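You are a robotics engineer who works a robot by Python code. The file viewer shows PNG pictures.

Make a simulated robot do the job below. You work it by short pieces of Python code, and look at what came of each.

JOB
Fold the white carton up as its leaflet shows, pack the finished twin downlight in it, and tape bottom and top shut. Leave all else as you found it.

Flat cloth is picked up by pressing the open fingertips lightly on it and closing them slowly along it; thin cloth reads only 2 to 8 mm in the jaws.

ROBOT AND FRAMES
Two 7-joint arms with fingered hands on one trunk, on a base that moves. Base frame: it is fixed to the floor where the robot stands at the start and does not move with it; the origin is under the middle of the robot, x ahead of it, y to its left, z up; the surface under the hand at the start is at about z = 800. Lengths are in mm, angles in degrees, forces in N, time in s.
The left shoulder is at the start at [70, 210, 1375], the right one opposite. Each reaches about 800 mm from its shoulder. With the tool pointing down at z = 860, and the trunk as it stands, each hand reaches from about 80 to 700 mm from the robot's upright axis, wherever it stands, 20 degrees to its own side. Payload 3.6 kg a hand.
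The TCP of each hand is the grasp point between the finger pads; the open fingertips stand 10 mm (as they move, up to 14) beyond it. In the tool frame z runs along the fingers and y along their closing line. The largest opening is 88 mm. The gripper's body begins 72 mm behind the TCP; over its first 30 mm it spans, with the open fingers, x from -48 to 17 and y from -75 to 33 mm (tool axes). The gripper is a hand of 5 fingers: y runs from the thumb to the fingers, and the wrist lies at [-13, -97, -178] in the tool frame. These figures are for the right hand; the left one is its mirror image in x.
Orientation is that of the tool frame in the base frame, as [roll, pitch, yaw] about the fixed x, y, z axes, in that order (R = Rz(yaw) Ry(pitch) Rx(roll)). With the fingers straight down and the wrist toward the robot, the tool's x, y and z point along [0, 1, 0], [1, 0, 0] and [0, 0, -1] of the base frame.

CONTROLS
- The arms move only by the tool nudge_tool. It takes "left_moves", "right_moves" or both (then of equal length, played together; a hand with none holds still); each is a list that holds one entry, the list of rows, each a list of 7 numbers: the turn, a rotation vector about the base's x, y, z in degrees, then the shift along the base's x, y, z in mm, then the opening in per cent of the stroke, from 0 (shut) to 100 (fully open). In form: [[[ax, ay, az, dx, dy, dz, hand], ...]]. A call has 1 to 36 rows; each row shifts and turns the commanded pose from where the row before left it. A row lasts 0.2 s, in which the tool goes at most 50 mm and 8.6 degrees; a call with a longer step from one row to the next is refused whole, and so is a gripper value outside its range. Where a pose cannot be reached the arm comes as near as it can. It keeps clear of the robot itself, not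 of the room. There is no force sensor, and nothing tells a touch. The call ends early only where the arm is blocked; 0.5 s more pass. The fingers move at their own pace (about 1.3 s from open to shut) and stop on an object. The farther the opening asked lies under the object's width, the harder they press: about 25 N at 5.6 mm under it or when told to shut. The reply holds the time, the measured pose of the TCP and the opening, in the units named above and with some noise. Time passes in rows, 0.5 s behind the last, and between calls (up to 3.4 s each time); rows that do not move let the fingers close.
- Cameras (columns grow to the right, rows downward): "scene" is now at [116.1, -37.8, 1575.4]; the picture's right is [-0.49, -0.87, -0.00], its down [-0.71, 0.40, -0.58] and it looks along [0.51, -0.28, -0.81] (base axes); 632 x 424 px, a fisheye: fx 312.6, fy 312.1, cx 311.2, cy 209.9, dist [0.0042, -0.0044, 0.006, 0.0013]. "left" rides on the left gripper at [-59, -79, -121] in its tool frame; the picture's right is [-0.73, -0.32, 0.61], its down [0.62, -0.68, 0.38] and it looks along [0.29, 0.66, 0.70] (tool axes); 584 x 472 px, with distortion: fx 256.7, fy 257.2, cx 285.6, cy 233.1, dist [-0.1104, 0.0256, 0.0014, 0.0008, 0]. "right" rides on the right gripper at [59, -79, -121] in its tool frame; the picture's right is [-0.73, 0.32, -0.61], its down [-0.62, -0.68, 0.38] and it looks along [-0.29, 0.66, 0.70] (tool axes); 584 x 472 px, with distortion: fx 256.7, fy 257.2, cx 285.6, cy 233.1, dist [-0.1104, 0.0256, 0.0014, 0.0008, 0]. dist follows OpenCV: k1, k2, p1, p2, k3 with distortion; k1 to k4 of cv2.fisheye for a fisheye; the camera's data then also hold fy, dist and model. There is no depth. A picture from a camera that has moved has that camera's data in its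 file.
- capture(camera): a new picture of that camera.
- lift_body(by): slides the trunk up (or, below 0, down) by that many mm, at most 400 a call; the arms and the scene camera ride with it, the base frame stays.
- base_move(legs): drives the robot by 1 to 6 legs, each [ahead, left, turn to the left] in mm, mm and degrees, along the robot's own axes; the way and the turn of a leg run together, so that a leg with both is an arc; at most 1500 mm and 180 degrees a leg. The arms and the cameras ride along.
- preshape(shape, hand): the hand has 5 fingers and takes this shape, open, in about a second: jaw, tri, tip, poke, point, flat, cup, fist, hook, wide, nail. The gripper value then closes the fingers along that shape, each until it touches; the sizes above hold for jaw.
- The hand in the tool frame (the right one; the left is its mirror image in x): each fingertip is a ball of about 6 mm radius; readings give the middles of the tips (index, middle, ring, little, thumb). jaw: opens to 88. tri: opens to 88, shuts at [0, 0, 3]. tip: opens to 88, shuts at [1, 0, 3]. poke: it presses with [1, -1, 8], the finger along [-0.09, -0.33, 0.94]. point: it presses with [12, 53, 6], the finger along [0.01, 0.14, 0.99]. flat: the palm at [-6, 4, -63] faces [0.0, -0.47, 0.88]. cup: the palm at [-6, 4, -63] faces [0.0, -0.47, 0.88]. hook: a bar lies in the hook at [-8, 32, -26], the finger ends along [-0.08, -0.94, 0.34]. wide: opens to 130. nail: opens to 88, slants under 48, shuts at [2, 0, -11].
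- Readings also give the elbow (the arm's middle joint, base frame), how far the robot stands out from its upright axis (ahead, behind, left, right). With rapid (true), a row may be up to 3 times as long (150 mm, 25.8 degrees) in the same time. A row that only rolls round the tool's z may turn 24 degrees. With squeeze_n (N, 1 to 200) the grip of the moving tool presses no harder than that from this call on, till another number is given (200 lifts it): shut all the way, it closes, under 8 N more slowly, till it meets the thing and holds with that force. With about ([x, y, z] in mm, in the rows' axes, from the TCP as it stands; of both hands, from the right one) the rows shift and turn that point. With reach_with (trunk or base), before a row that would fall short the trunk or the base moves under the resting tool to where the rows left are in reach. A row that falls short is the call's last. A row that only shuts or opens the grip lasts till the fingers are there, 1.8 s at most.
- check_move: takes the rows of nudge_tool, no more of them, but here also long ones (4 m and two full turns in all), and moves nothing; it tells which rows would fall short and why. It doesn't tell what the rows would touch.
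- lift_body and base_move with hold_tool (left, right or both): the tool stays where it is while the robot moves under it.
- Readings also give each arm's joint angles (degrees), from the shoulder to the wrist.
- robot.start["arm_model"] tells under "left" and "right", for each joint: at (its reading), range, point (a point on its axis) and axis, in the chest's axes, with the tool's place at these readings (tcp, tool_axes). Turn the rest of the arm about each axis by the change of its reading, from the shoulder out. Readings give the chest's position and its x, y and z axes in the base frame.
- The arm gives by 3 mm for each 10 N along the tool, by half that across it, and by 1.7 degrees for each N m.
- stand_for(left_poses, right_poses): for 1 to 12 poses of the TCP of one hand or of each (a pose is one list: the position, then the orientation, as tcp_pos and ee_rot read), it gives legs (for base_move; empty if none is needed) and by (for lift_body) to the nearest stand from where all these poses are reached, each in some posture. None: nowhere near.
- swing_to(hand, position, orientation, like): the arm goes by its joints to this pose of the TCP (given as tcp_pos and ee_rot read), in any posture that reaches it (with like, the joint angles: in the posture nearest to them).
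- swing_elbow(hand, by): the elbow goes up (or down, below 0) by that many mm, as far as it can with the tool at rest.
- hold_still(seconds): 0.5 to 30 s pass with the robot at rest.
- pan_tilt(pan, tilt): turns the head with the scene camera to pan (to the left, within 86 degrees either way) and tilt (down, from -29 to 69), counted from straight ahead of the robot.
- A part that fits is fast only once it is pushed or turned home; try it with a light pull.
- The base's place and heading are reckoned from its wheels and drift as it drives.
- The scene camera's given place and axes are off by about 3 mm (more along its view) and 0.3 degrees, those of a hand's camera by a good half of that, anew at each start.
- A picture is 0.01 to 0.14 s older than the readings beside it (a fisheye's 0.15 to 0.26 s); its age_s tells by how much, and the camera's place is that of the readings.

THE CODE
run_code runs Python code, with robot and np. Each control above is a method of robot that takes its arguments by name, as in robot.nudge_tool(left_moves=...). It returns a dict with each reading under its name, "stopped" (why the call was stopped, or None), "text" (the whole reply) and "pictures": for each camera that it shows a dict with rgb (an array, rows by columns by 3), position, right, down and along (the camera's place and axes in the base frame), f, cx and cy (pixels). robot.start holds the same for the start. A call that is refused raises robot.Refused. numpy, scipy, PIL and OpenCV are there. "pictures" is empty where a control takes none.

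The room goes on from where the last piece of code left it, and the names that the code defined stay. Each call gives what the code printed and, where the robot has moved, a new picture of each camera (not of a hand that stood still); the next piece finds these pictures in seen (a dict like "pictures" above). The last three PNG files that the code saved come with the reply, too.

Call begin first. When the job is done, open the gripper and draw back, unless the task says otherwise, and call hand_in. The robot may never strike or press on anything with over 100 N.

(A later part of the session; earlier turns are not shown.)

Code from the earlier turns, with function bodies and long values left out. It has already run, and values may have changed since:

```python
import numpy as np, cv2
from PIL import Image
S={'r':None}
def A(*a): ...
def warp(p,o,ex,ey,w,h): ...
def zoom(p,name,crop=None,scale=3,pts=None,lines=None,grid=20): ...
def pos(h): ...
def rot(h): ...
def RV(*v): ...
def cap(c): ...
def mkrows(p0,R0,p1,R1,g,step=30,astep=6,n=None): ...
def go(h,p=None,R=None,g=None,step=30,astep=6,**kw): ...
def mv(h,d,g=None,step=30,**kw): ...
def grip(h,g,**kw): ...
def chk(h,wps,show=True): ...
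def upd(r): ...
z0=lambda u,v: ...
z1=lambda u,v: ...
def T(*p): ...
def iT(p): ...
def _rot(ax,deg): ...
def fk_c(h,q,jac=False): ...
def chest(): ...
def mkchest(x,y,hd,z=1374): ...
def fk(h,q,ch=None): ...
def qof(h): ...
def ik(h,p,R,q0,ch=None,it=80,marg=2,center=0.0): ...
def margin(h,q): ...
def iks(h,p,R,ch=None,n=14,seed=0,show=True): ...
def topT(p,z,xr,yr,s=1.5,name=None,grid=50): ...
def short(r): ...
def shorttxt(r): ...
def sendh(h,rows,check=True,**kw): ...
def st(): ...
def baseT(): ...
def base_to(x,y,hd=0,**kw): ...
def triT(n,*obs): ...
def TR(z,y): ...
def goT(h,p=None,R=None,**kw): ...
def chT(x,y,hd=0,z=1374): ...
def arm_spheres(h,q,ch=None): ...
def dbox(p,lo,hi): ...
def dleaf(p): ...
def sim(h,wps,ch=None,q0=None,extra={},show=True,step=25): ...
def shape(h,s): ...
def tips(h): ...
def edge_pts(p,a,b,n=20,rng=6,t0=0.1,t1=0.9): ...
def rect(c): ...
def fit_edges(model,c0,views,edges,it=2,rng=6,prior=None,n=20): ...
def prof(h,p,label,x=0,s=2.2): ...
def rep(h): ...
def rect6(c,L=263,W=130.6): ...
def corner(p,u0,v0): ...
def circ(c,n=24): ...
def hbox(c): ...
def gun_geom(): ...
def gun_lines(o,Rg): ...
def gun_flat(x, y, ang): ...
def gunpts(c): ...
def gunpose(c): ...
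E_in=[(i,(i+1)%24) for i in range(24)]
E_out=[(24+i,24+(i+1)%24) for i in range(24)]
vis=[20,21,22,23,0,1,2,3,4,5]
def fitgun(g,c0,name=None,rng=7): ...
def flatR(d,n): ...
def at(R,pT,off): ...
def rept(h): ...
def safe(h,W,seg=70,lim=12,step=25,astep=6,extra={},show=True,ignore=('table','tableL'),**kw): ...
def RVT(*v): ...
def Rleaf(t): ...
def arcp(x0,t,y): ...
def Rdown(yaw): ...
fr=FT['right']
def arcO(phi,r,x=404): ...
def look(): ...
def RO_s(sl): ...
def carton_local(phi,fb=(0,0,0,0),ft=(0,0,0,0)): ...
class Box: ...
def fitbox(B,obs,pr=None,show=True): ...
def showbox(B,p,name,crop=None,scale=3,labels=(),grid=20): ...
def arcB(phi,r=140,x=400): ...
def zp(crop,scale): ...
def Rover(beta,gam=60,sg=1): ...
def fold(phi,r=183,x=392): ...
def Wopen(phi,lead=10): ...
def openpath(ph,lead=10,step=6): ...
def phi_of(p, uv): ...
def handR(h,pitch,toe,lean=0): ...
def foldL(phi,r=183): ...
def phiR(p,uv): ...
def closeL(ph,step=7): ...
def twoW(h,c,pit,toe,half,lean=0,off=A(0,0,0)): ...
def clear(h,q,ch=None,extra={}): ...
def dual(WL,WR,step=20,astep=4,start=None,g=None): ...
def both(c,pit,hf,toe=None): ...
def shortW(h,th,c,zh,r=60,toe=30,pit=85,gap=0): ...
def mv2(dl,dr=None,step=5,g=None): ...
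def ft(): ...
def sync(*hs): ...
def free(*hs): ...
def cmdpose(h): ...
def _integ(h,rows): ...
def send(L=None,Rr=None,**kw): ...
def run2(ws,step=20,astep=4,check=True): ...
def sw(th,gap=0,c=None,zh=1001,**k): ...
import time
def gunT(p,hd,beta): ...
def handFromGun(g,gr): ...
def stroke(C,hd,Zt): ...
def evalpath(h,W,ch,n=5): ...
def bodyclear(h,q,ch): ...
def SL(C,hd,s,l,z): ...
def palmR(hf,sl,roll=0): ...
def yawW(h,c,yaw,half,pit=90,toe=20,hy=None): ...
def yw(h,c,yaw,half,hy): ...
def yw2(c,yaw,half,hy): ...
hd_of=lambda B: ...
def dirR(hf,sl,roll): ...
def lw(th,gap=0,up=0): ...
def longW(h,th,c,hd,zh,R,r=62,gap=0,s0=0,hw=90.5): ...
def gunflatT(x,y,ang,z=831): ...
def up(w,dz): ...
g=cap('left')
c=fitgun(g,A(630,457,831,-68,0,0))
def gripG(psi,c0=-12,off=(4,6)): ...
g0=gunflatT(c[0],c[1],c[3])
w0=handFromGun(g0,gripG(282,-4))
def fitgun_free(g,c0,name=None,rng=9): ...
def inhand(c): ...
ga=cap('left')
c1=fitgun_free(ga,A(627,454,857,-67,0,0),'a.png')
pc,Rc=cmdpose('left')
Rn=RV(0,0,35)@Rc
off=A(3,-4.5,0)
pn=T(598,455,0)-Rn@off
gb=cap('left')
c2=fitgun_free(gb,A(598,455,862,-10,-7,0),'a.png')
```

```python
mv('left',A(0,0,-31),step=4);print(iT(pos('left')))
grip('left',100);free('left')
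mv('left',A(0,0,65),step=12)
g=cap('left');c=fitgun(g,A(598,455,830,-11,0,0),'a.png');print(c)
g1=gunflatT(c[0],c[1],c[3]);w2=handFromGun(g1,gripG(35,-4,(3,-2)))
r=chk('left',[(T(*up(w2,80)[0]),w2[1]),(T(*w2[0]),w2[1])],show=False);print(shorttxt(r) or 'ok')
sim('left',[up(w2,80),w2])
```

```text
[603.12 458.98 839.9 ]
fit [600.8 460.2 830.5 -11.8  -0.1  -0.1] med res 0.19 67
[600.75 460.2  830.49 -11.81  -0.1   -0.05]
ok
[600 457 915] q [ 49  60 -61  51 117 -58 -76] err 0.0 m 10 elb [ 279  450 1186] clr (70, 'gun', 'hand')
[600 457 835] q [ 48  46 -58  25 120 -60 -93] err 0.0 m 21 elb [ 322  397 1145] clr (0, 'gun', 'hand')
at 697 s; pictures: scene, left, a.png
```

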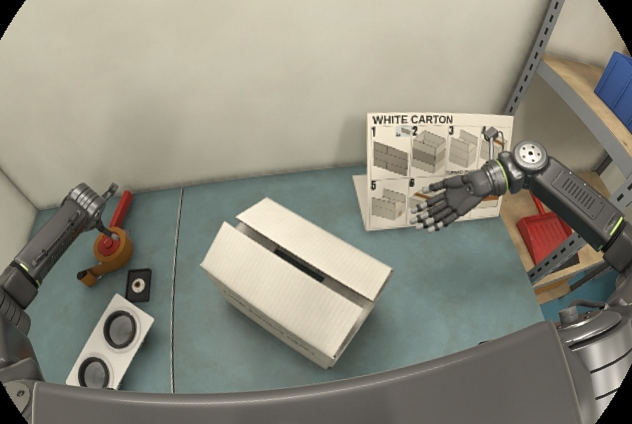

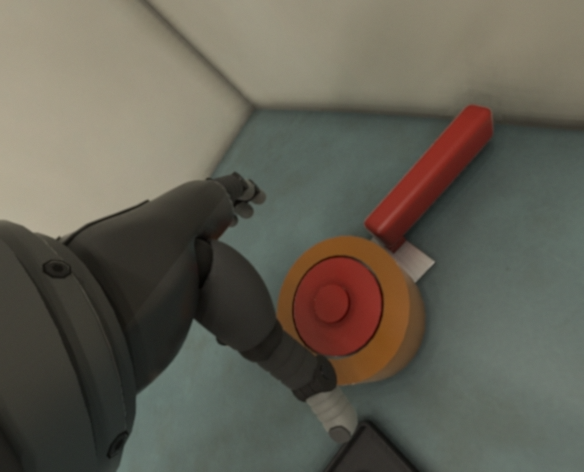

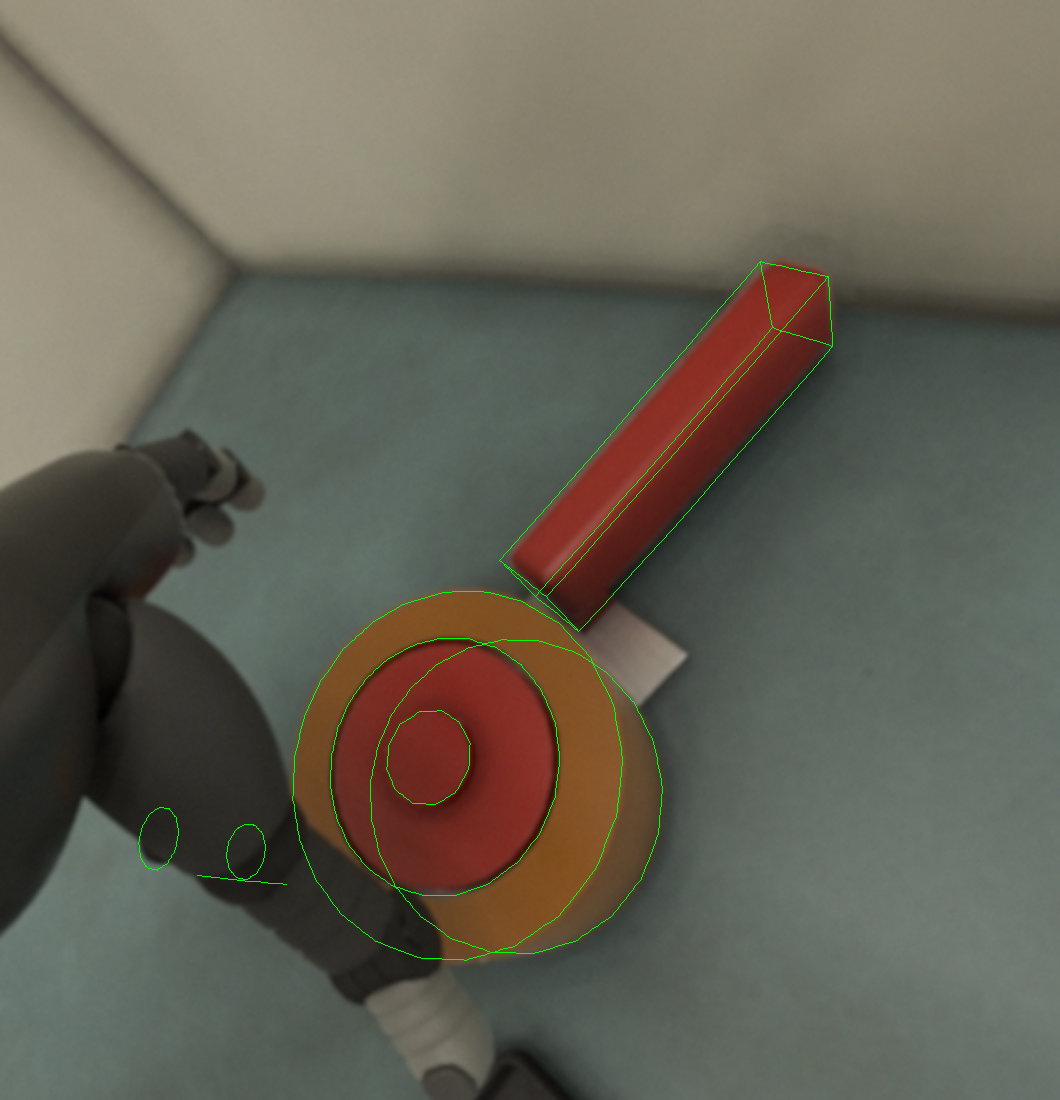

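```python
go('left',T(*up(w2,85)[0]),w2[1],step=15,astep=5);st()
g=cap('left');zoom(g,'a.png',None,2,lines=gun_lines(*gunpose(c)))
p=cap('scene');zoom(p,'b.png',(50,170,170,310),7,lines=gun_lines(*gunpose(c+A(5,2,-4,0,0,0))))
```

```text
left T [600.9 457.3 920.4] z [-0.  0. -1.] y [ 0.68 -0.73 -0.  ] open 130.1 wide q [ 48  60 -57  51 114 -60 -75] elbT [ 279.  447. 1186.]
right T [ 477.8 -262.7 1096.1] z [0.05 0.98 0.17] y [ 0.01  0.17 -0.99] open 0.0 flat q [ 11  78 -25 105 139 -65  91] elbT [ 174. -526. 1220.]
baseT [ 65.87 -18.64] hd -0.3 chest z 1290.9 t 702.4
at 702 s; pictures: scene, left, a.png, b.png
```

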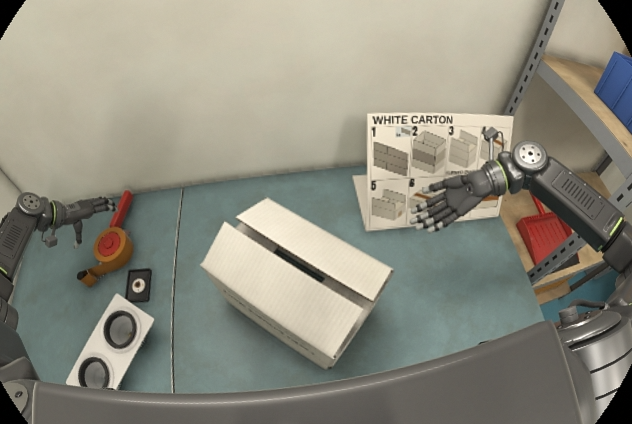

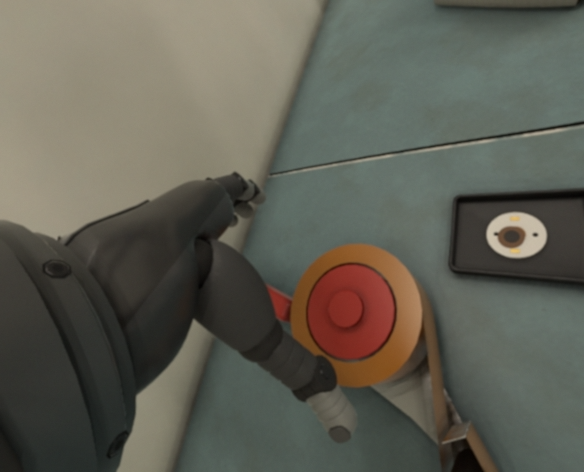

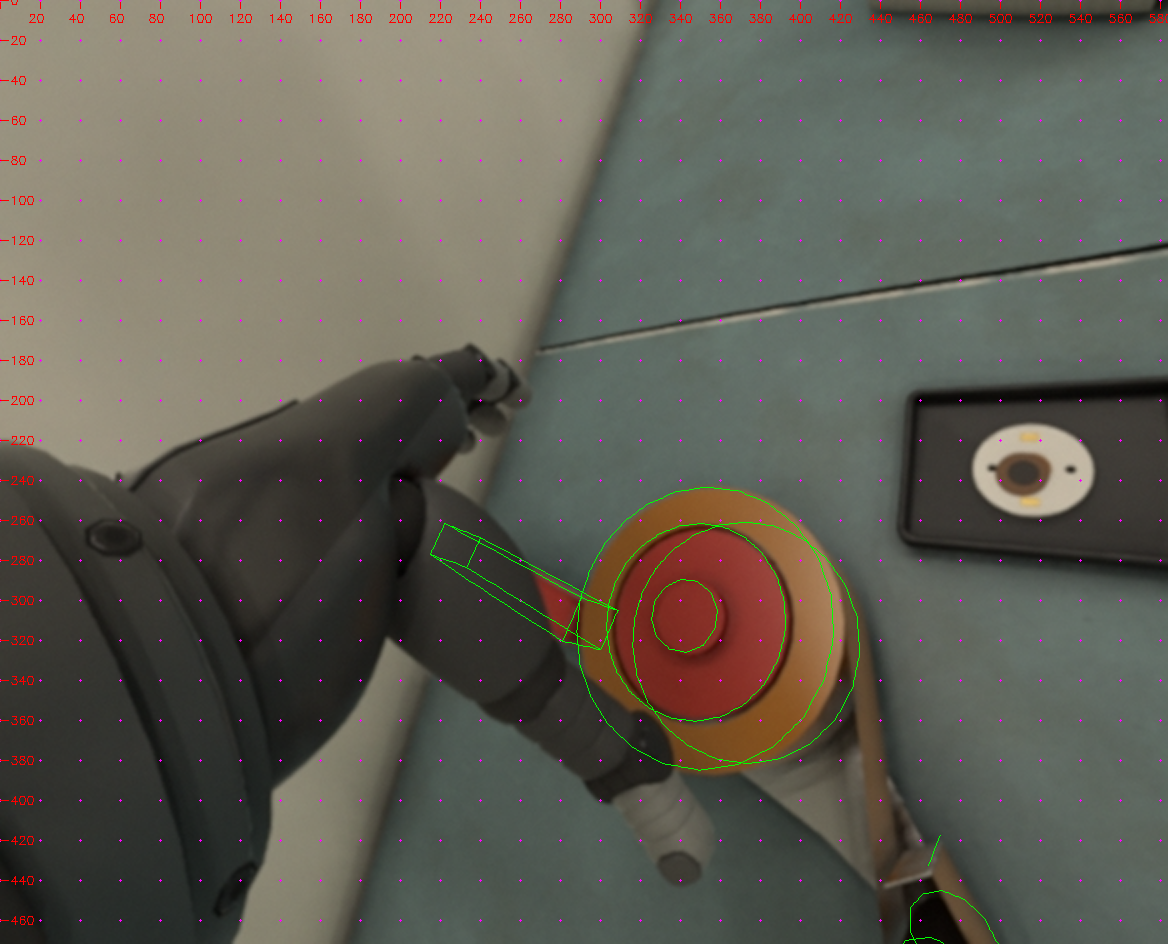

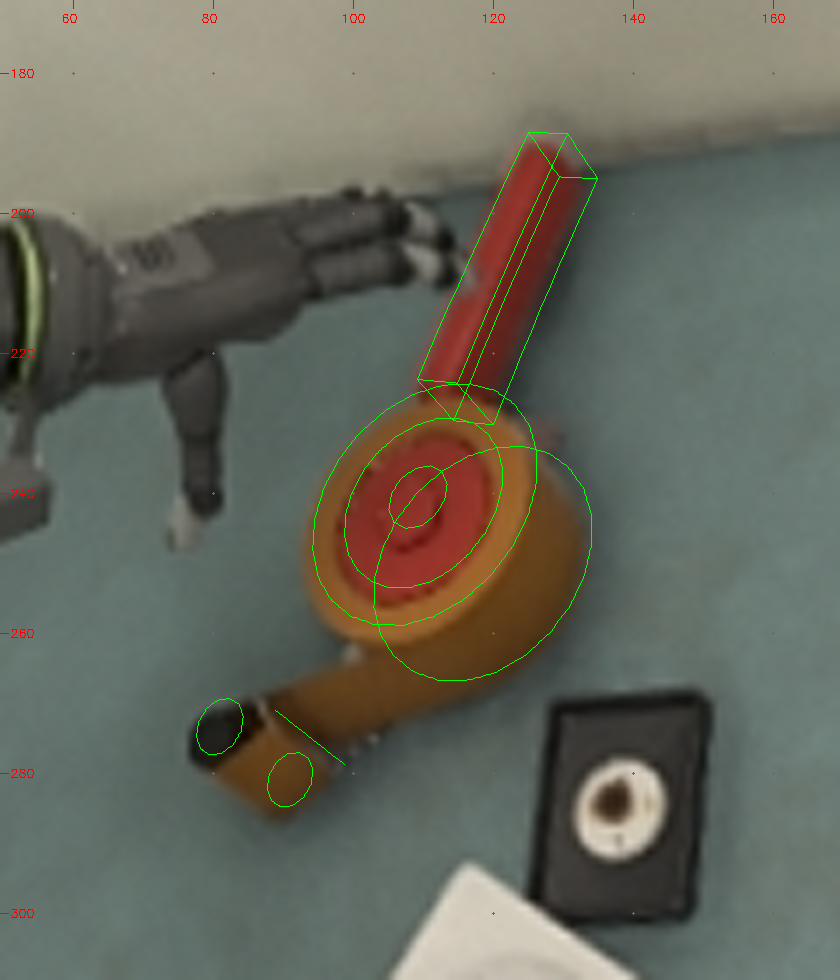

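```python
p_keep=pos('left').copy()
mv('left',T(-75,95,-10),step=25)
g=cap('left');zoom(g,'a.png',None,2,lines=gun_lines(*gunpose(c)))
o,Rg=gunpose(c);s=6
im=warp(g,o+Rg@A(-30,120,-25),Rg@A(1/s,0,0),Rg@A(0,-1/s,0),200*s,160*s).copy()
for a in range(-20,170,10):
    for b in range(-30,120,10): cv2.circle(im,(int((a+30)*s),int((120-b)*s)),1 if a%50 or b%50 else 3,(0,255,255),-1)
Image.fromarray(im).save('b.png');print(Rg.T@(np.array(g['position'])-o))
```

```text
[ -83.3   -13.33 -202.03]
at 704 s; pictures: scene, left, a.png, b.png
```

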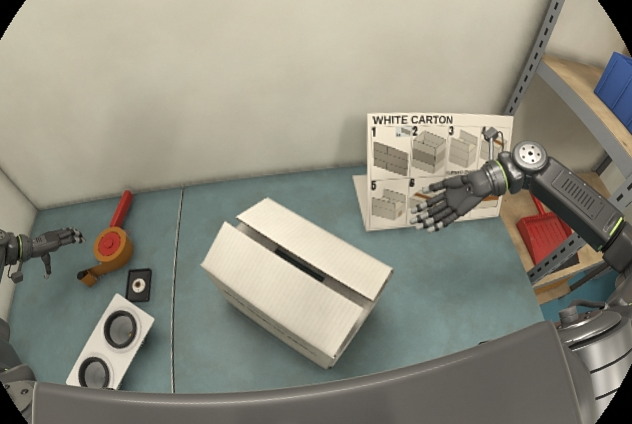

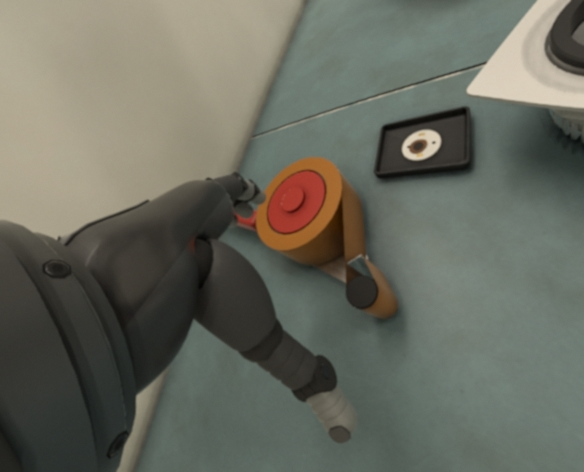

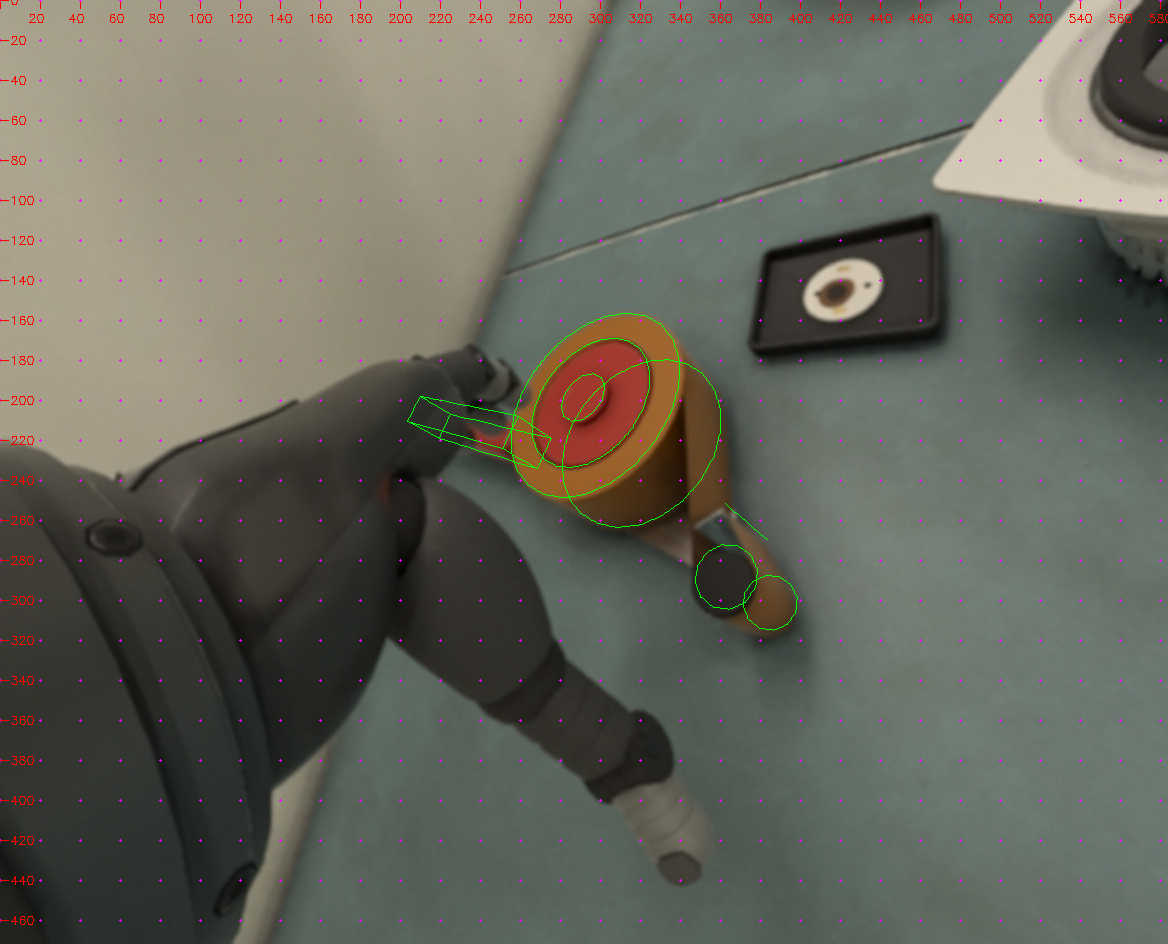

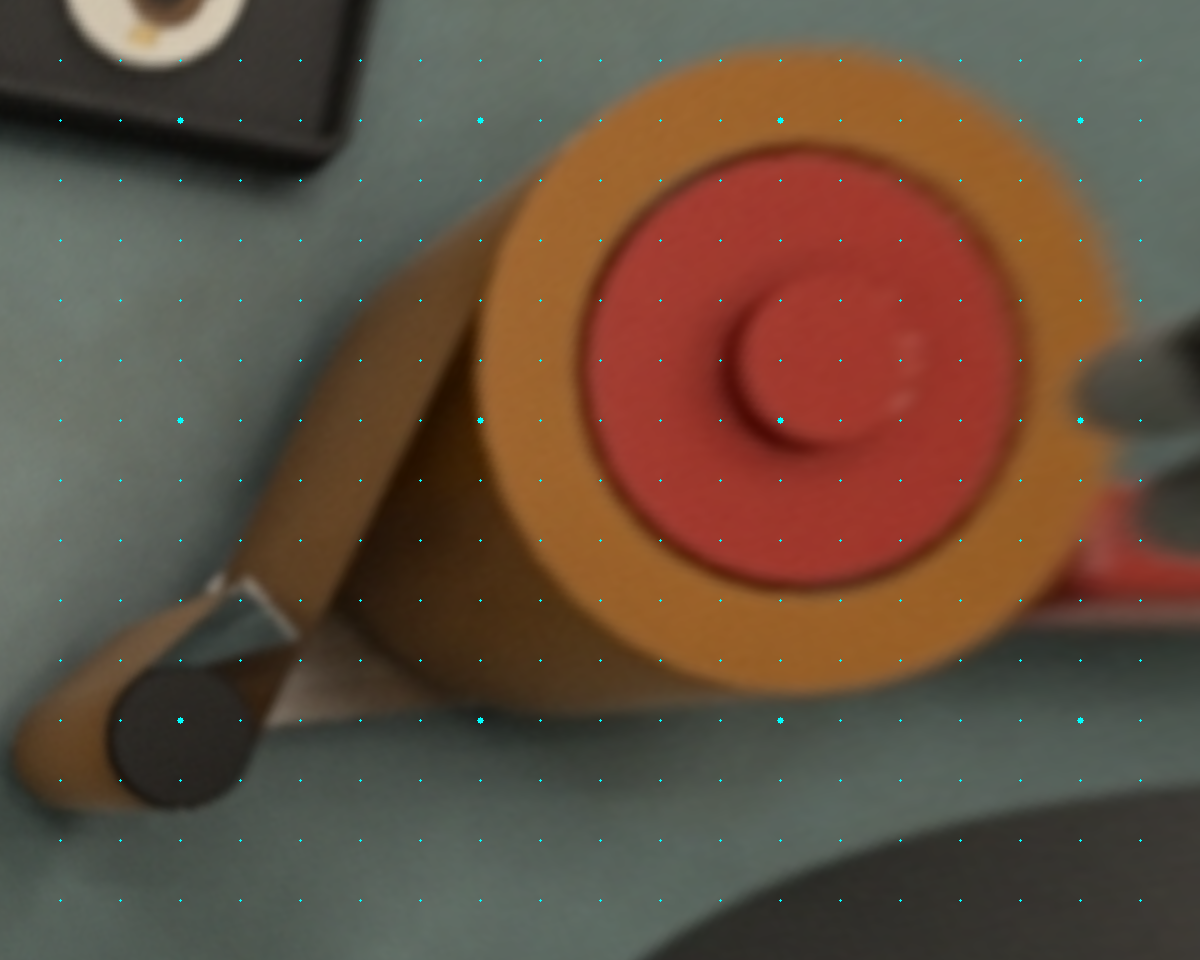

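```python
go('left',p_keep,w2[1],step=25)
g=cap('left');c=fit_edges(gunpts,c,[g],[[E_in[i] for i in range(len(E_in))]],n=3,rng=5,it=3,prior=A(0,0,1,5,5,5));print(c)
zoom(g,'c.png',(250,200,520,472),3,lines=gun_lines(*gunpose(c)),grid=0)
g1=gunflatT(c[0],c[1],c[3]);w2=handFromGun(g1,gripG(37,-5,(4,-2)))
goT('left',up(w2,45)[0],w2[1],step=15);goT('left',w2[0],w2[1],step=8)
ga=cap('left');zoom(ga,'a.png',None,1.5);print(tips('left'))
sync('left');grip('left',0);upd(robot.hold_still(seconds=1));print(S['r']['left_opening'],S['r']['left_fingertips'],iT(pos('left')))
mv('left',A(0,0,35),step=5);upd(robot.hold_still(seconds=2));print(S['r']['left_opening'],S['r']['left_fingertips'],iT(pos('left')))
gb=cap('left');zoom(gb,'b.png',None,1.5,lines=gun_lines(*gunpose(c+A(0,0,35,0,0,0))))
```

```text
fit [598.  459.8 830.4 -11.8  -0.1  -0.1] med res 0.08 75
[597.97 459.82 830.43 -11.81  -0.09  -0.06]
[[639.94 399.08 848.26]
 [651.01 408.91 847.01]
 [661.35 417.12 850.76]
 [669.2  433.12 866.87]
 [550.72 508.88 850.11]]
112.3 [[-4.8, 58.2, -2.8], [9.8, 55.0, 0.7], [22.9, 51.5, -1.4], [35.8, 50.9, -17.4], [-1.6, -68.9, -10.9]] [597.39 456.27 837.2 ]
84.7 [[-4.9, 46.9, 3.8], [9.2, 3.9, 3.8], [23.7, 10.2, -0.3], [35.6, 15.6, -9.6], [0.4, -71.5, -12.9]] [597.28 456.75 870.4 ]
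at 716 s; pictures: scene, left, c.png, a.png, b.png
```

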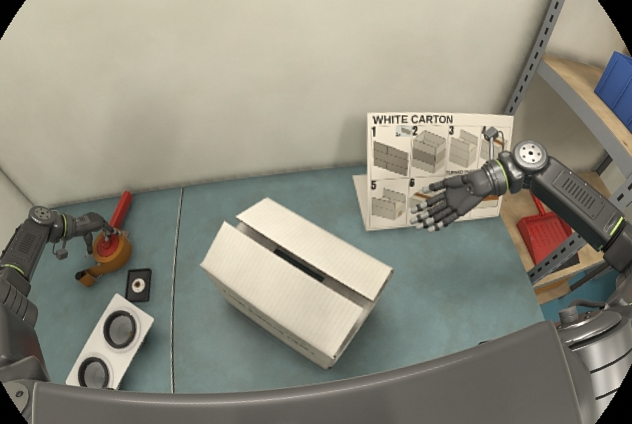

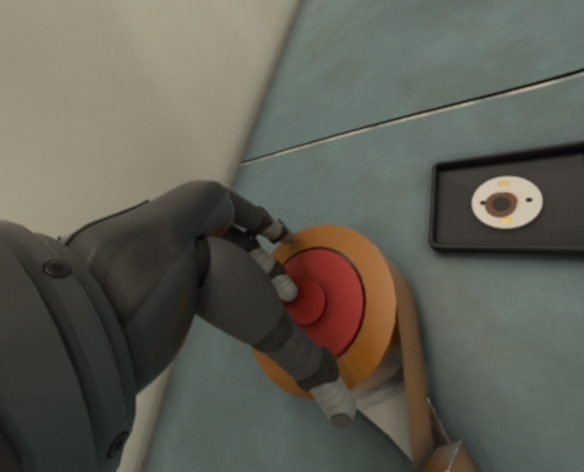

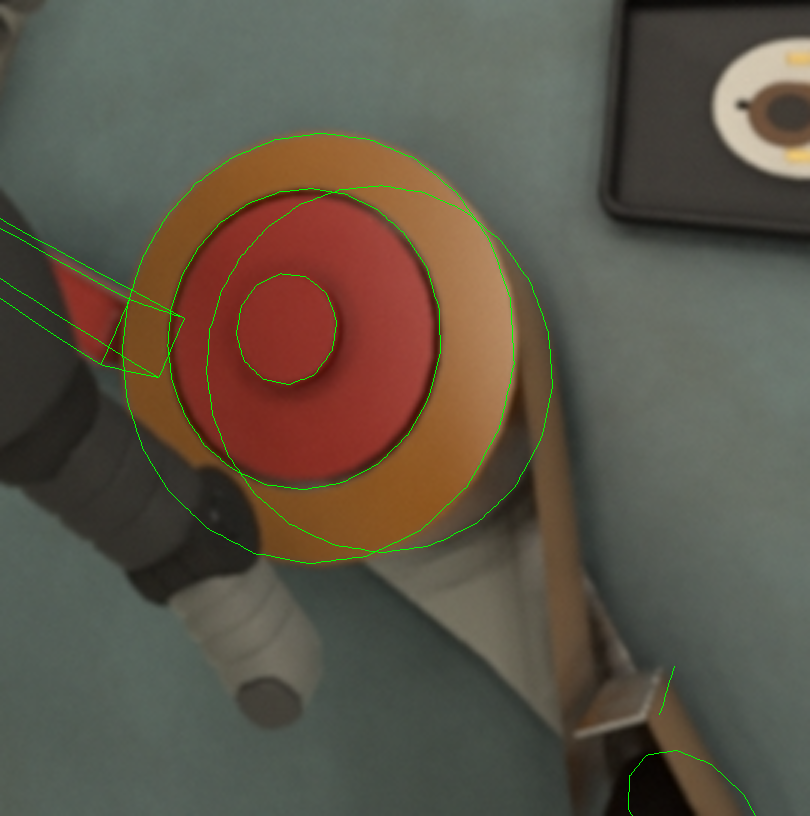

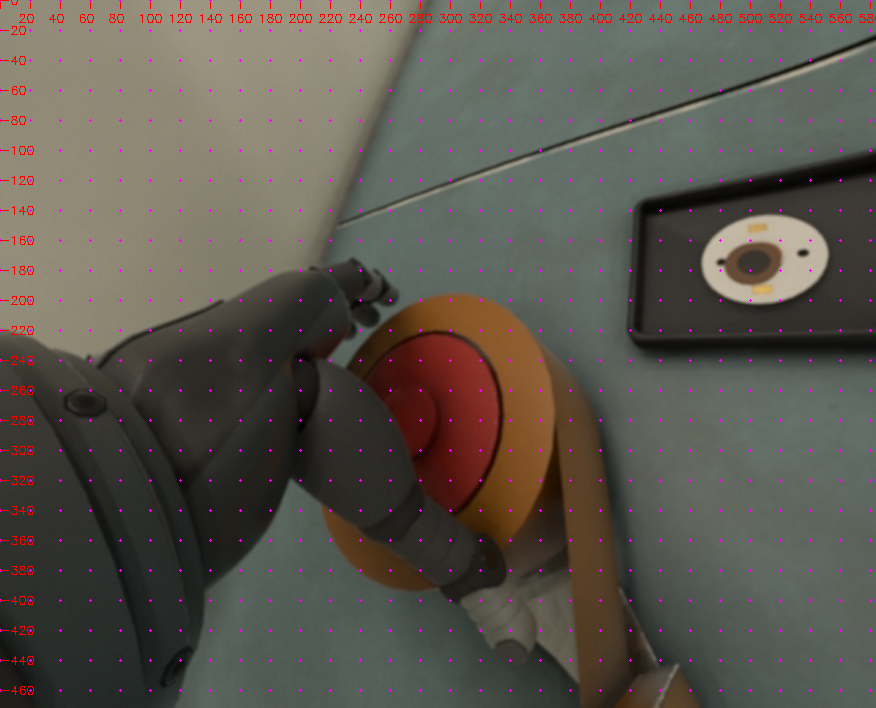

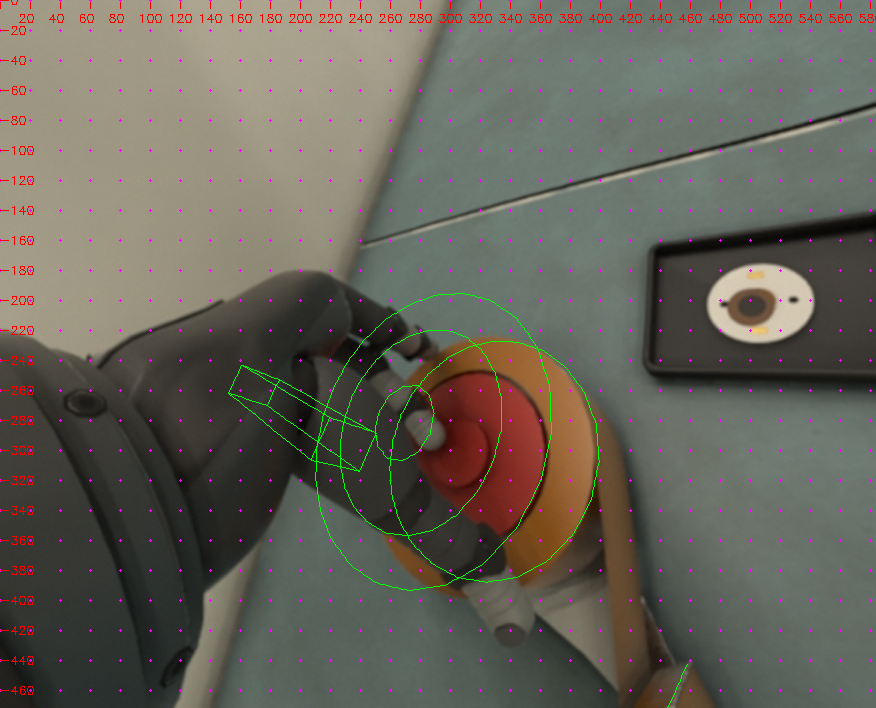

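```python
print(S['r']['text'][:1500])
upd(robot.hold_still(seconds=1));print(S['r']['left_opening'],S['r']['left_fingertips'])
mv('left',A(0,0,15),step=5);upd(robot.hold_still(seconds=1));print(S['r']['left_opening'],S['r']['left_fingertips'])
grip('left',100);print(S['r']['left_opening'],S['r']['left_fingertips'])
free('left');mv('left',A(0,0,30),step=10)
g=cap('left');c=fit_edges(gunpts,c,[g],[[E_in[i] for i in range(len(E_in))]],n=3,rng=7,it=3,prior=A(0,0,1,5,5,5));print(c)
zoom(g,'a.png',(250,200,520,472),3,lines=gun_lines(*gunpose(c)),grid=0)
```

```text
taken
0.0 [[-4.6, 5.0, 4.5], [8.8, 1.2, 2.4], [23.6, 3.1, 0.2], [35.9, 4.2, -9.6], [-0.1, -3.2, 3.8]]
0.0 [[-4.9, -3.2, -0.9], [9.4, -4.2, -0.9], [23.6, 3.1, 0.2], [35.9, 4.2, -9.6], [1.2, 15.4, -7.2]]
129.8 [[-5.1, 69.9, -12.3], [8.9, 70.8, -10.7], [23.2, 71.2, -14.5], [38.2, 64.9, -31.2], [0.0, -70.5, -13.2]]
fit [596.7 464.3 830.7 -11.8  -0.1  -0.1] med res 0.13 67
[596.72 464.35 830.68 -11.81  -0.08  -0.07]
at 724 s; pictures: scene, left, a.png
```

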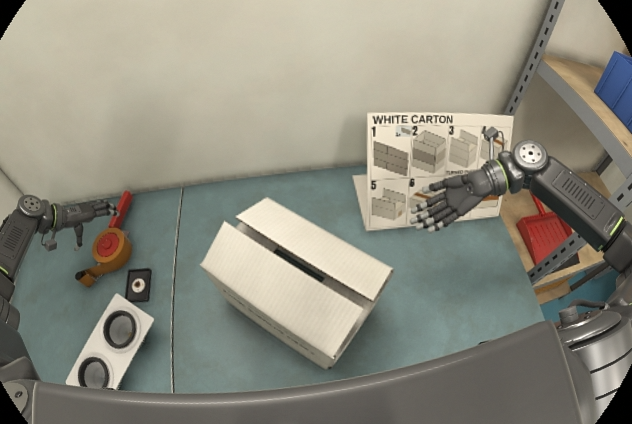

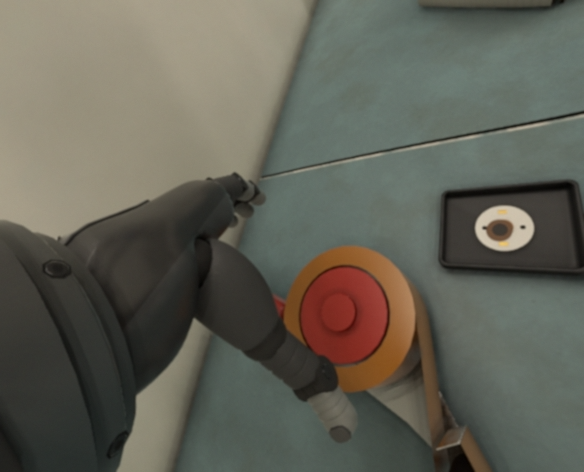

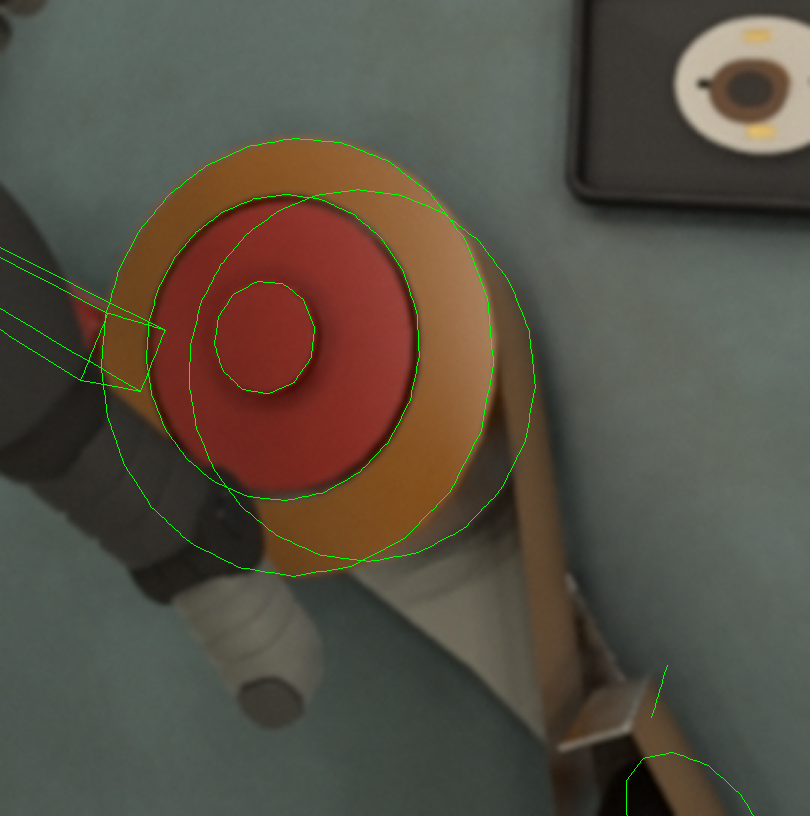

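```python
def stroke(C,hd,Zt):
    P=A(np.cos(np.radians(hd)),np.sin(np.radians(hd)),0)
    return [gunT(A(C[0],C[1],Zt+dz)+P*s,hd,b) for s,dz,b in((-154,-60,88),(-150,10,86),(0,12,60),(142,12,35),(154,-60,25),(154,-60,60))]
def evalpath2(h,W,ch,n=4,seed=0):
    best=None
    for q in iks(h,T(*W[0][0]),W[0][1],ch,n=n,show=False,seed=seed)[:3]:
        e=0;qs=[q]
        for w in W[1:]:
            q,er=ik(h,T(*w[0]),w[1],q,ch,it=35,center=8);e=max(e,er);qs.append(q)
            if e>3: break
        if e<=3:
            m=min(margin(h,q) for q in qs);bc=min(bodyclear(h,q,ch) for q in qs);sc=min(m,bc/2+5)
            if best is None or sc>best[0]: best=(sc,m,bc,qs)
    return best
rs=np.random.RandomState(1);RES=[]
def search(h,psis,hdr,dyr,secs):
    t0=time.time()
    while time.time()-t0<secs:
        psi=rs.choice(psis);hd=rs.uniform(*hdr);dx=rs.uniform(-620,-400);dy=rs.uniform(*dyr);cz=rs.uniform(1200,1450)
        W=[handFromGun(g,gripG(psi,-6,(3,-3))) for g in stroke((400,0),hd,1006)]
        b=evalpath2(h,W,chT(400+dx,dy,0,cz),seed=rs.randint(99))
        if b: RES.append((round(b[0]),h,int(psi),round(hd),round(dx),round(dy),round(cz),round(b[1]),round(b[2]),[np.round(b[3][i]).astype(int).tolist() for i in(0,2,4,5)]))
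search('left',[80,270,285],(0,100),(-200,250),45)
for r in sorted(RES)[::-1][:12]: print(r)
```

```text
(29, 'left', 80, 92, -588, -129, 1247, 29, 113, [[35, 12, -59, 96, -45, -27, -4], [16, 29, -24, 115, -44, -7, 20], [4, 14, 17, 88, -24, 38, 27], [2, 25, 5, 100, -41, 28, 20]])
(21, 'left', 80, 62, -612, 94, 1232, 21, 172, [[67, -2, -99, 80, 119, 28, -130], [67, 24, -85, 88, 81, 28, -68], [57, 22, -77, 44, 53, 60, -1], [61, 29, -80, 63, 37, 44, -22]])
(20, 'left', 80, 36, -454, 197, 1203, 20, 73, [[53, -2, -93, 106, -32, -15, 4], [48, 14, -63, 102, -18, 12, 18], [46, 9, -48, 54, 1, 52, 28], [50, 16, -57, 71, -13, 45, 14]])
(16, 'left', 80, 61, -612, -40, 1220, 16, 160, [[46, 22, -72, 104, -34, -7, 4], [39, 32, -40, 96, -20, 20, 20], [49, 22, -29, 31, -3, 65, 31], [45, 31, -36, 58, -15, 55, 14]])
(5, 'left', 80, 78, -401, 94, 1209, 5, 18, [[26, -14, -82, 98, -50, -46, -17], [20, 14, -62, 135, -46, -36, 0], [-21, 0, -3, 125, -39, 28, 28], [-10, 27, -24, 135, -63, 3, 29]])
(5, 'left', 80, 53, -551, 210, 1292, 5, 58, [[48, -18, -91, 61, -97, -18, 66], [29, -7, -41, 78, -53, 24, 19], [49, -7, -21, 15, -16, 69, 13], [40, 3, -38, 52, -27, 48, 2]])
(3, 'left', 80, 59, -466, -154, 1304, 3, 69, [[-1, 40, -49, 126, -44, 10, -11], [-5, 46, -12, 115, -16, 38, 12], [23, 36, -18, 47, -1, 78, 34], [15, 46, -20, 71, -10, 70, 10]])
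(3, 'left', 80, 54, -476, -37, 1343, 3, 40, [[12, 25, -66, 110, -23, 7, -36], [16, 41, -44, 108, 0, 32, -11], [32, 27, -40, 39, 9, 78, 22], [26, 38, -43, 67, -4, 64, -2]])
(2, 'left', 80, 97, -497, -192, 1400, 2, 82, [[21, 21, -68, 89, -91, -37, 39], [11, 54, -57, 109, -106, -50, 89], [-2, 45, -34, 64, -129, -79, 162], [1, 59, -48, 85, -127, -65, 123]])
(2, 'left', 80, 87, -542, -21, 1416, 2, 64, [[34, -5, -84, 57, -94, -40, 53], [31, 31, -76, 93, -102, -47, 83], [21, 33, -63, 56, -122, -79, 153], [28, 42, -75, 77, -122, -59, 115]])
(2, 'left', 80, 58, -427, 180, 1426, 2, 5, [[26, -20, -100, 50, -112, -35, 66], [40, 13, -96, 86, -110, -45, 94], [32, 11, -79, 38, -134, -79, 165], [43, 21, -99, 66, -127, -61, 124]])
(2, 'left', 80, 57, -482, -71, 1347, 2, 53, [[16, 30, -70, 111, 32, 9, -88], [37, 55, -74, 108, 41, 41, -45], [28, 27, -26, 38, 0, 79, 26], [20, 37, -31, 67, -11, 66, 2]])
at 724 s; pictures: none, as the robot has not moved
```

```python
for z0 in(831,840,850):
    cc=fit_edges(gunpts,A(596.7,464.3,z0,-11.8,0,0),[gb],[[E_in[i] for i in vis]+[E_out[i] for i in vis[:7]]],n=3,rng=9,it=4,prior=A(0,0,0,1,.1,.1));print(cc)
zoom(gb,'a.png',(200,180,500,472),3,lines=gun_lines(*gunpose(c)),grid=0)
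print(gb['age_s'] if 'age_s' in gb else gb.keys())
```

```text
fit [589.  467.9 841.2 -11.9  -4.    0.9] med res 0.17 28
[589.01 467.92 841.18 -11.87  -4.05   0.87]
fit [595.7 467.  838.8 -11.7   7.3   0.8] med res 0.17 22
[595.72 466.97 838.8  -11.72   7.26   0.77]
fit [559.4 470.2 879.8 -11.6  -1.1  -6.1] med res 0.23 24
[559.45 470.21 879.76 -11.6   -1.06  -6.07]
0.105
at 724 s; pictures: a.png
```

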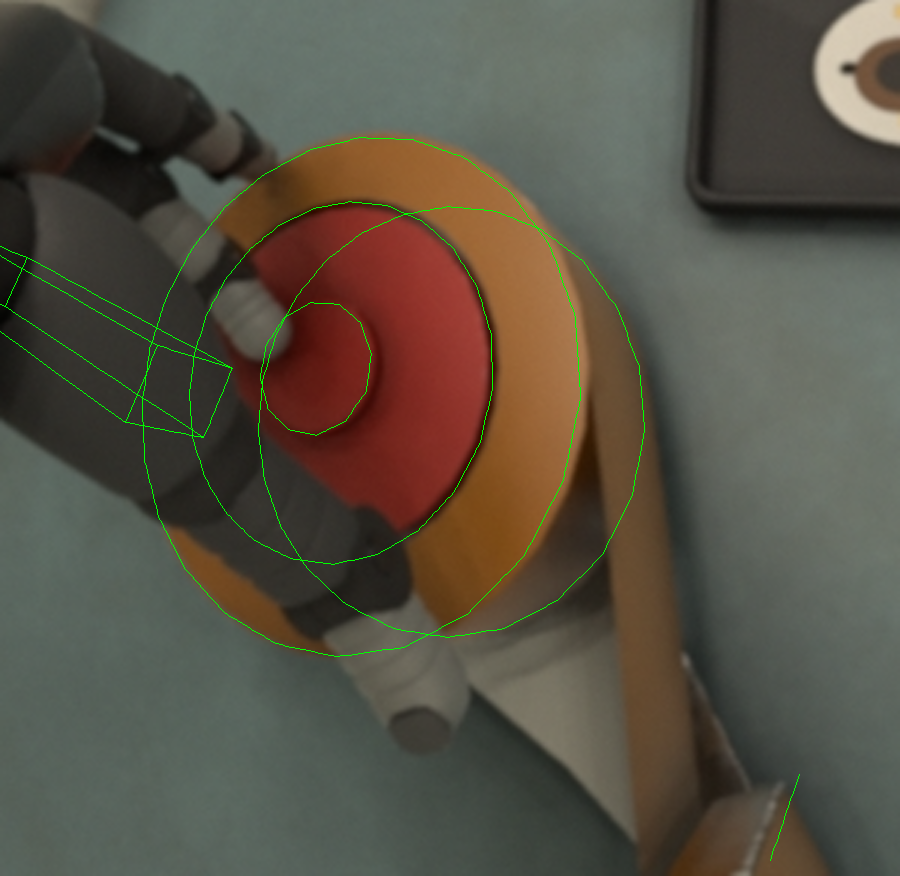

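```python
c=A(596.7,464.3,830.7,-11.8,0,0)
g1=gunflatT(c[0],c[1],c[3]);w2=handFromGun(g1,gripG(37,-4,(4,7)))
goT('left',up(w2,45)[0],w2[1],step=15);goT('left',w2[0],w2[1],step=8)
print(S['r']['left_fingertips'],iT(pos('left')))
sync('left');grip('left',0);print(S['r']['left_opening'],S['r']['left_fingertips'],iT(pos('left')))
upd(robot.hold_still(seconds=1.5));print(S['r']['left_opening'],S['r']['left_fingertips'],iT(pos('left')))
gb=cap('left');zoom(gb,'b.png',None,1.5,lines=gun_lines(*gunpose(c)))
```

```text
[[-5.1, 69.9, -12.3], [8.9, 70.8, -10.7], [23.2, 71.2, -14.5], [39.4, 65.9, -32.7], [0.0, -70.5, -13.2]] [588.34 465.71 834.9 ]
122.7 [[-5.4, 65.5, -8.7], [8.6, 64.5, -6.6], [23.2, 62.5, -8.1], [35.4, 58.0, -24.2], [0.4, -65.6, -8.9]] [588.63 465.37 835.3 ]
118.4 [[-4.5, 63.5, -7.7], [8.9, 61.0, -3.7], [22.6, 59.7, -6.0], [36.8, 55.2, -21.9], [0.6, -65.6, -8.1]] [588.84 464.49 836.7 ]
at 730 s; pictures: scene, left, b.png
```

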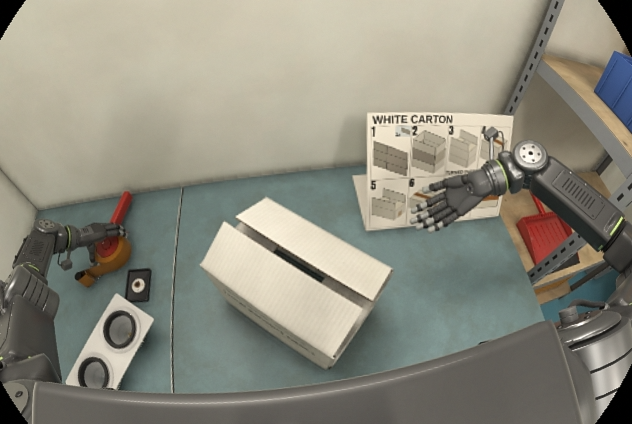

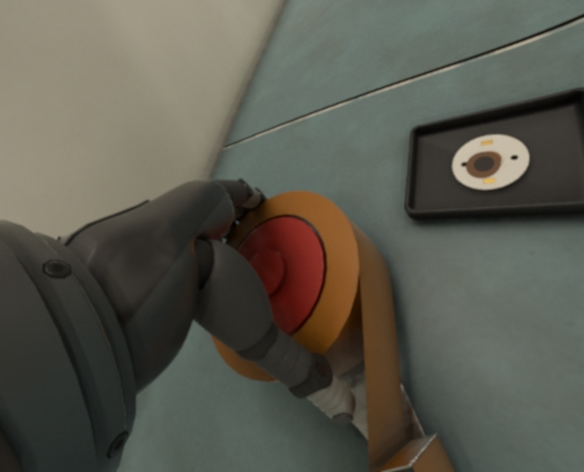

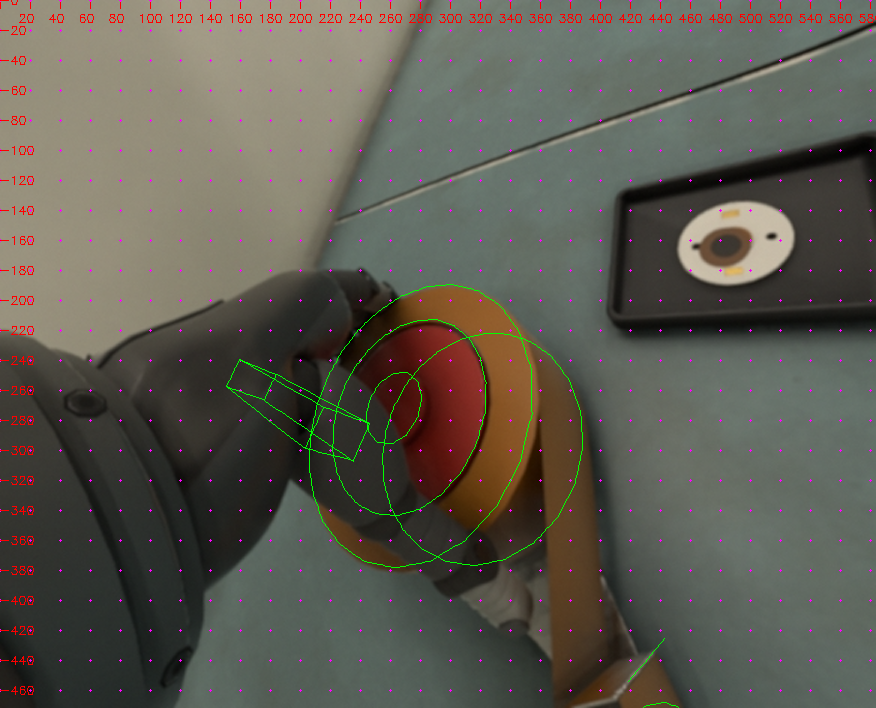

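```python
grip('left',100);free('left');mv('left',A(0,0,60),step=12)
print(robot.start.keys())
print(robot.start['text'][:3000])
RES=[]
Rhold=palmR(50.5+40,15)
def evalcfg(psi,hd,dx,dy,cz,Zt=1006,q0=(10,20,-45,105,-25,20,-5),C=(407,-28)):
    ch=chT(C[0]+dx,C[1]+dy,0,cz);W=[handFromGun(g,gripG(psi,-6,(3,-2))) for g in stroke(C,hd,Zt)]
    q=np.array(q0,float);qs=[];e=0
    for w in W:
        q,er=ik('left',T(*w[0]),w[1],q,ch,it=40,center=8);qs.append(q);e=max(e,er)
    R=palmR(hd+40,15);qr,er=ik('right',T(*at(R,SL(C,hd,60,25,Zt+8),fr)),R,[55,15,-70,70,100,-55,-55],ch,center=10,it=50)
    return e,min(margin('left',q) for q in qs),min(bodyclear('left',q,ch) for q in qs),er,margin('right',qr),qs,qr
for psi in(58,):
  for dx in(-500,-560):
    for dy in(-80,0,28):
      for cz in(1200,1260,1320):
        e,m,bc,er,mr,qs,qr=evalcfg(psi,50.5,dx,dy,cz)
        print(psi,dx,dy,cz,'e',round(e),'m',round(m),'body',round(bc),'R',round(er),round(mr),[np.round(qs[i]).astype(int).tolist() for i in(0,4)])
```

```text
dict_keys(['stopped', 'text', 'clock', 'left_tcp_pos', 'left_ee_rot', 'left_opening', 'left_shape', 'left_fingertips', 'left_joint angles', 'left_elbow', 'right_tcp_pos', 'right_ee_rot', 'right_opening', 'right_shape', 'right_fingertips', 'right_joint angles', 'right_elbow', 'trunk travel left (down, up)', 'robot x, y, heading', 'stands out', 'chest position', 'chest axes', 'head pan, tilt', 'pictures', 'arm_model'])
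clock: 0.0
left_tcp_pos: [470.8, -60.8, 972.7]
left_ee_rot: [-179.9, -0.1, 90.1]
left_opening: 87.7
left_shape: jaw
left_fingertips: [[-5.1, 48.4, 2.3], [9.1, 50.5, 4.3], [23.8, 50.0, -0.2], [35.5, 47.6, -16.8], [-0.2, -50.7, 1.1]]
left_joint angles: [58.9, 10.1, -96.3, 92.7, 20.9, -80.9, 93.2]
left_elbow: [329.3, 235.9, 1211.9]
right_tcp_pos: [201.3, -283.1, 968.1]
right_ee_rot: [-179.9, -0.2, 90.0]
right_opening: 87.7
right_shape: jaw
right_fingertips: [[5.6, 49.8, 2.3], [-8.2, 50.3, 3.1], [-23.1, 49.8, 0.5], [-36.4, 47.7, -15.8], [0.5, -49.8, 1.3]]
right_joint angles: [-38.5, 87.3, -42.5, 142.9, -33.5, -58.5, 106.8]
right_elbow: [66.0, -514.0, 1334.3]
trunk travel left (down, up): [-910.0, 30.0]
robot x, y, heading: [-0.4, -0.2, 0.1]
stands out: [534.0, 267.0, 291.0, 584.0]
chest position: [1.7, -1.1, 1374.6]
chest axes: [[1.0, 0.0, -0.0017], [0.0, 1.0, 0.0015], [0.0017, -0.0015, 1.0]]
head pan, tilt: [-29.2, 54.4]
58 -500 -80 1200 e 0 m 6 body 71 R 0 25 [[16, 33, -56, 130, -28, 4, 0], [28, 36, -24, 70, 10, 47, 49]]
58 -500 -80 1260 e 0 m 13 body 56 R 0 27 [[6, 29, -51, 121, -29, 16, -6], [29, 31, -27, 56, 9, 58, 47]]
58 -500 -80 1320 e 0 m 7 body 46 R 0 29 [[0, 25, -48, 110, -29, 27, -13], [35, 24, -29, 32, 7, 74, 46]]
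58 -500 0 1200 e 0 m 15 body 62 R 0 22 [[22, 19, -65, 122, -31, -3, -2], [26, 28, -24, 77, 8, 39, 42]]
58 -500 0 1260 e 0 m 21 body 32 R 0 24 [[11, 16, -59, 113, -33, 10, -8], [26, 24, -26, 64, 8, 50, 40]]
58 -500 0 1320 e 0 m 17 body 11 R 0 25 [[5, 13, -55, 102, -31, 22, -16], [30, 20, -30, 45, 8, 64, 38]]
58 -500 28 1200 e 0 m 19 body 52 R 0 21 [[23, 14, -66, 118, -31, -5, -3], [26, 25, -24, 78, 7, 37, 40]]
58 -500 28 1260 e 0 m 25 body 19 R 0 23 [[12, 12, -61, 109, -33, 8, -9], [26, 22, -27, 65, 7, 48, 37]]
58 -500 28 1320 e 0 m 19 body -4 R 0 24 [[6, 9, -56, 98, -32, 21, -17], [30, 18, -31, 47, 9, 62, 35]]
58 -560 -80 1200 e 0 m 17 body 118 R 0 19 [[23, 30, -54, 120, -26, 9, 4], [44, 29, -32, 45, 8, 56, 52]]
58 -560 -80 1260 e 2 m 2 body 101 R 0 21 [[15, 27, -50, 111, -27, 20, -2], [55, 17, -34, 7, 5, 79, 51]]
58 -560 -80 1320 e 28 m 2 body 81 R 0 22 [[9, 22, -48, 101, -27, 30, -9], [49, 17, -34, 11, 5, 78, 48]]
58 -560 0 1200 e 0 m 25 body 94 R 0 17 [[28, 17, -61, 112, -28, 3, 2], [40, 23, -30, 55, 7, 47, 45]]
58 -560 0 1260 e 0 m 20 body 66 R 0 18 [[19, 14, -57, 104, -29, 14, -5], [43, 17, -32, 36, 7, 61, 43]]
58 -560 0 1320 e 19 m 7 body 45 R 0 19 [[13, 11, -53, 93, -29, 25, -13], [45, 13, -35, 20, 7, 72, 41]]
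58 -560 28 1200 e 0 m 29 body 88 R 0 15 [[29, 12, -62, 108, -29, 2, 1], [39, 20, -30, 56, 7, 45, 42]]
58 -560 28 1260 e 0 m 22 body 60 R 0 17 [[20, 10, -58, 100, -30, 13, -7], [42, 15, -32, 38, 7, 59, 40]]
58 -560 28 1320 e 19 m 10 body 40 R 0 17 [[14, 6, -54, 89, -29, 25, -14], [44, 11, -36, 22, 8, 71, 38]]
at 733 s; pictures: scene, left
```

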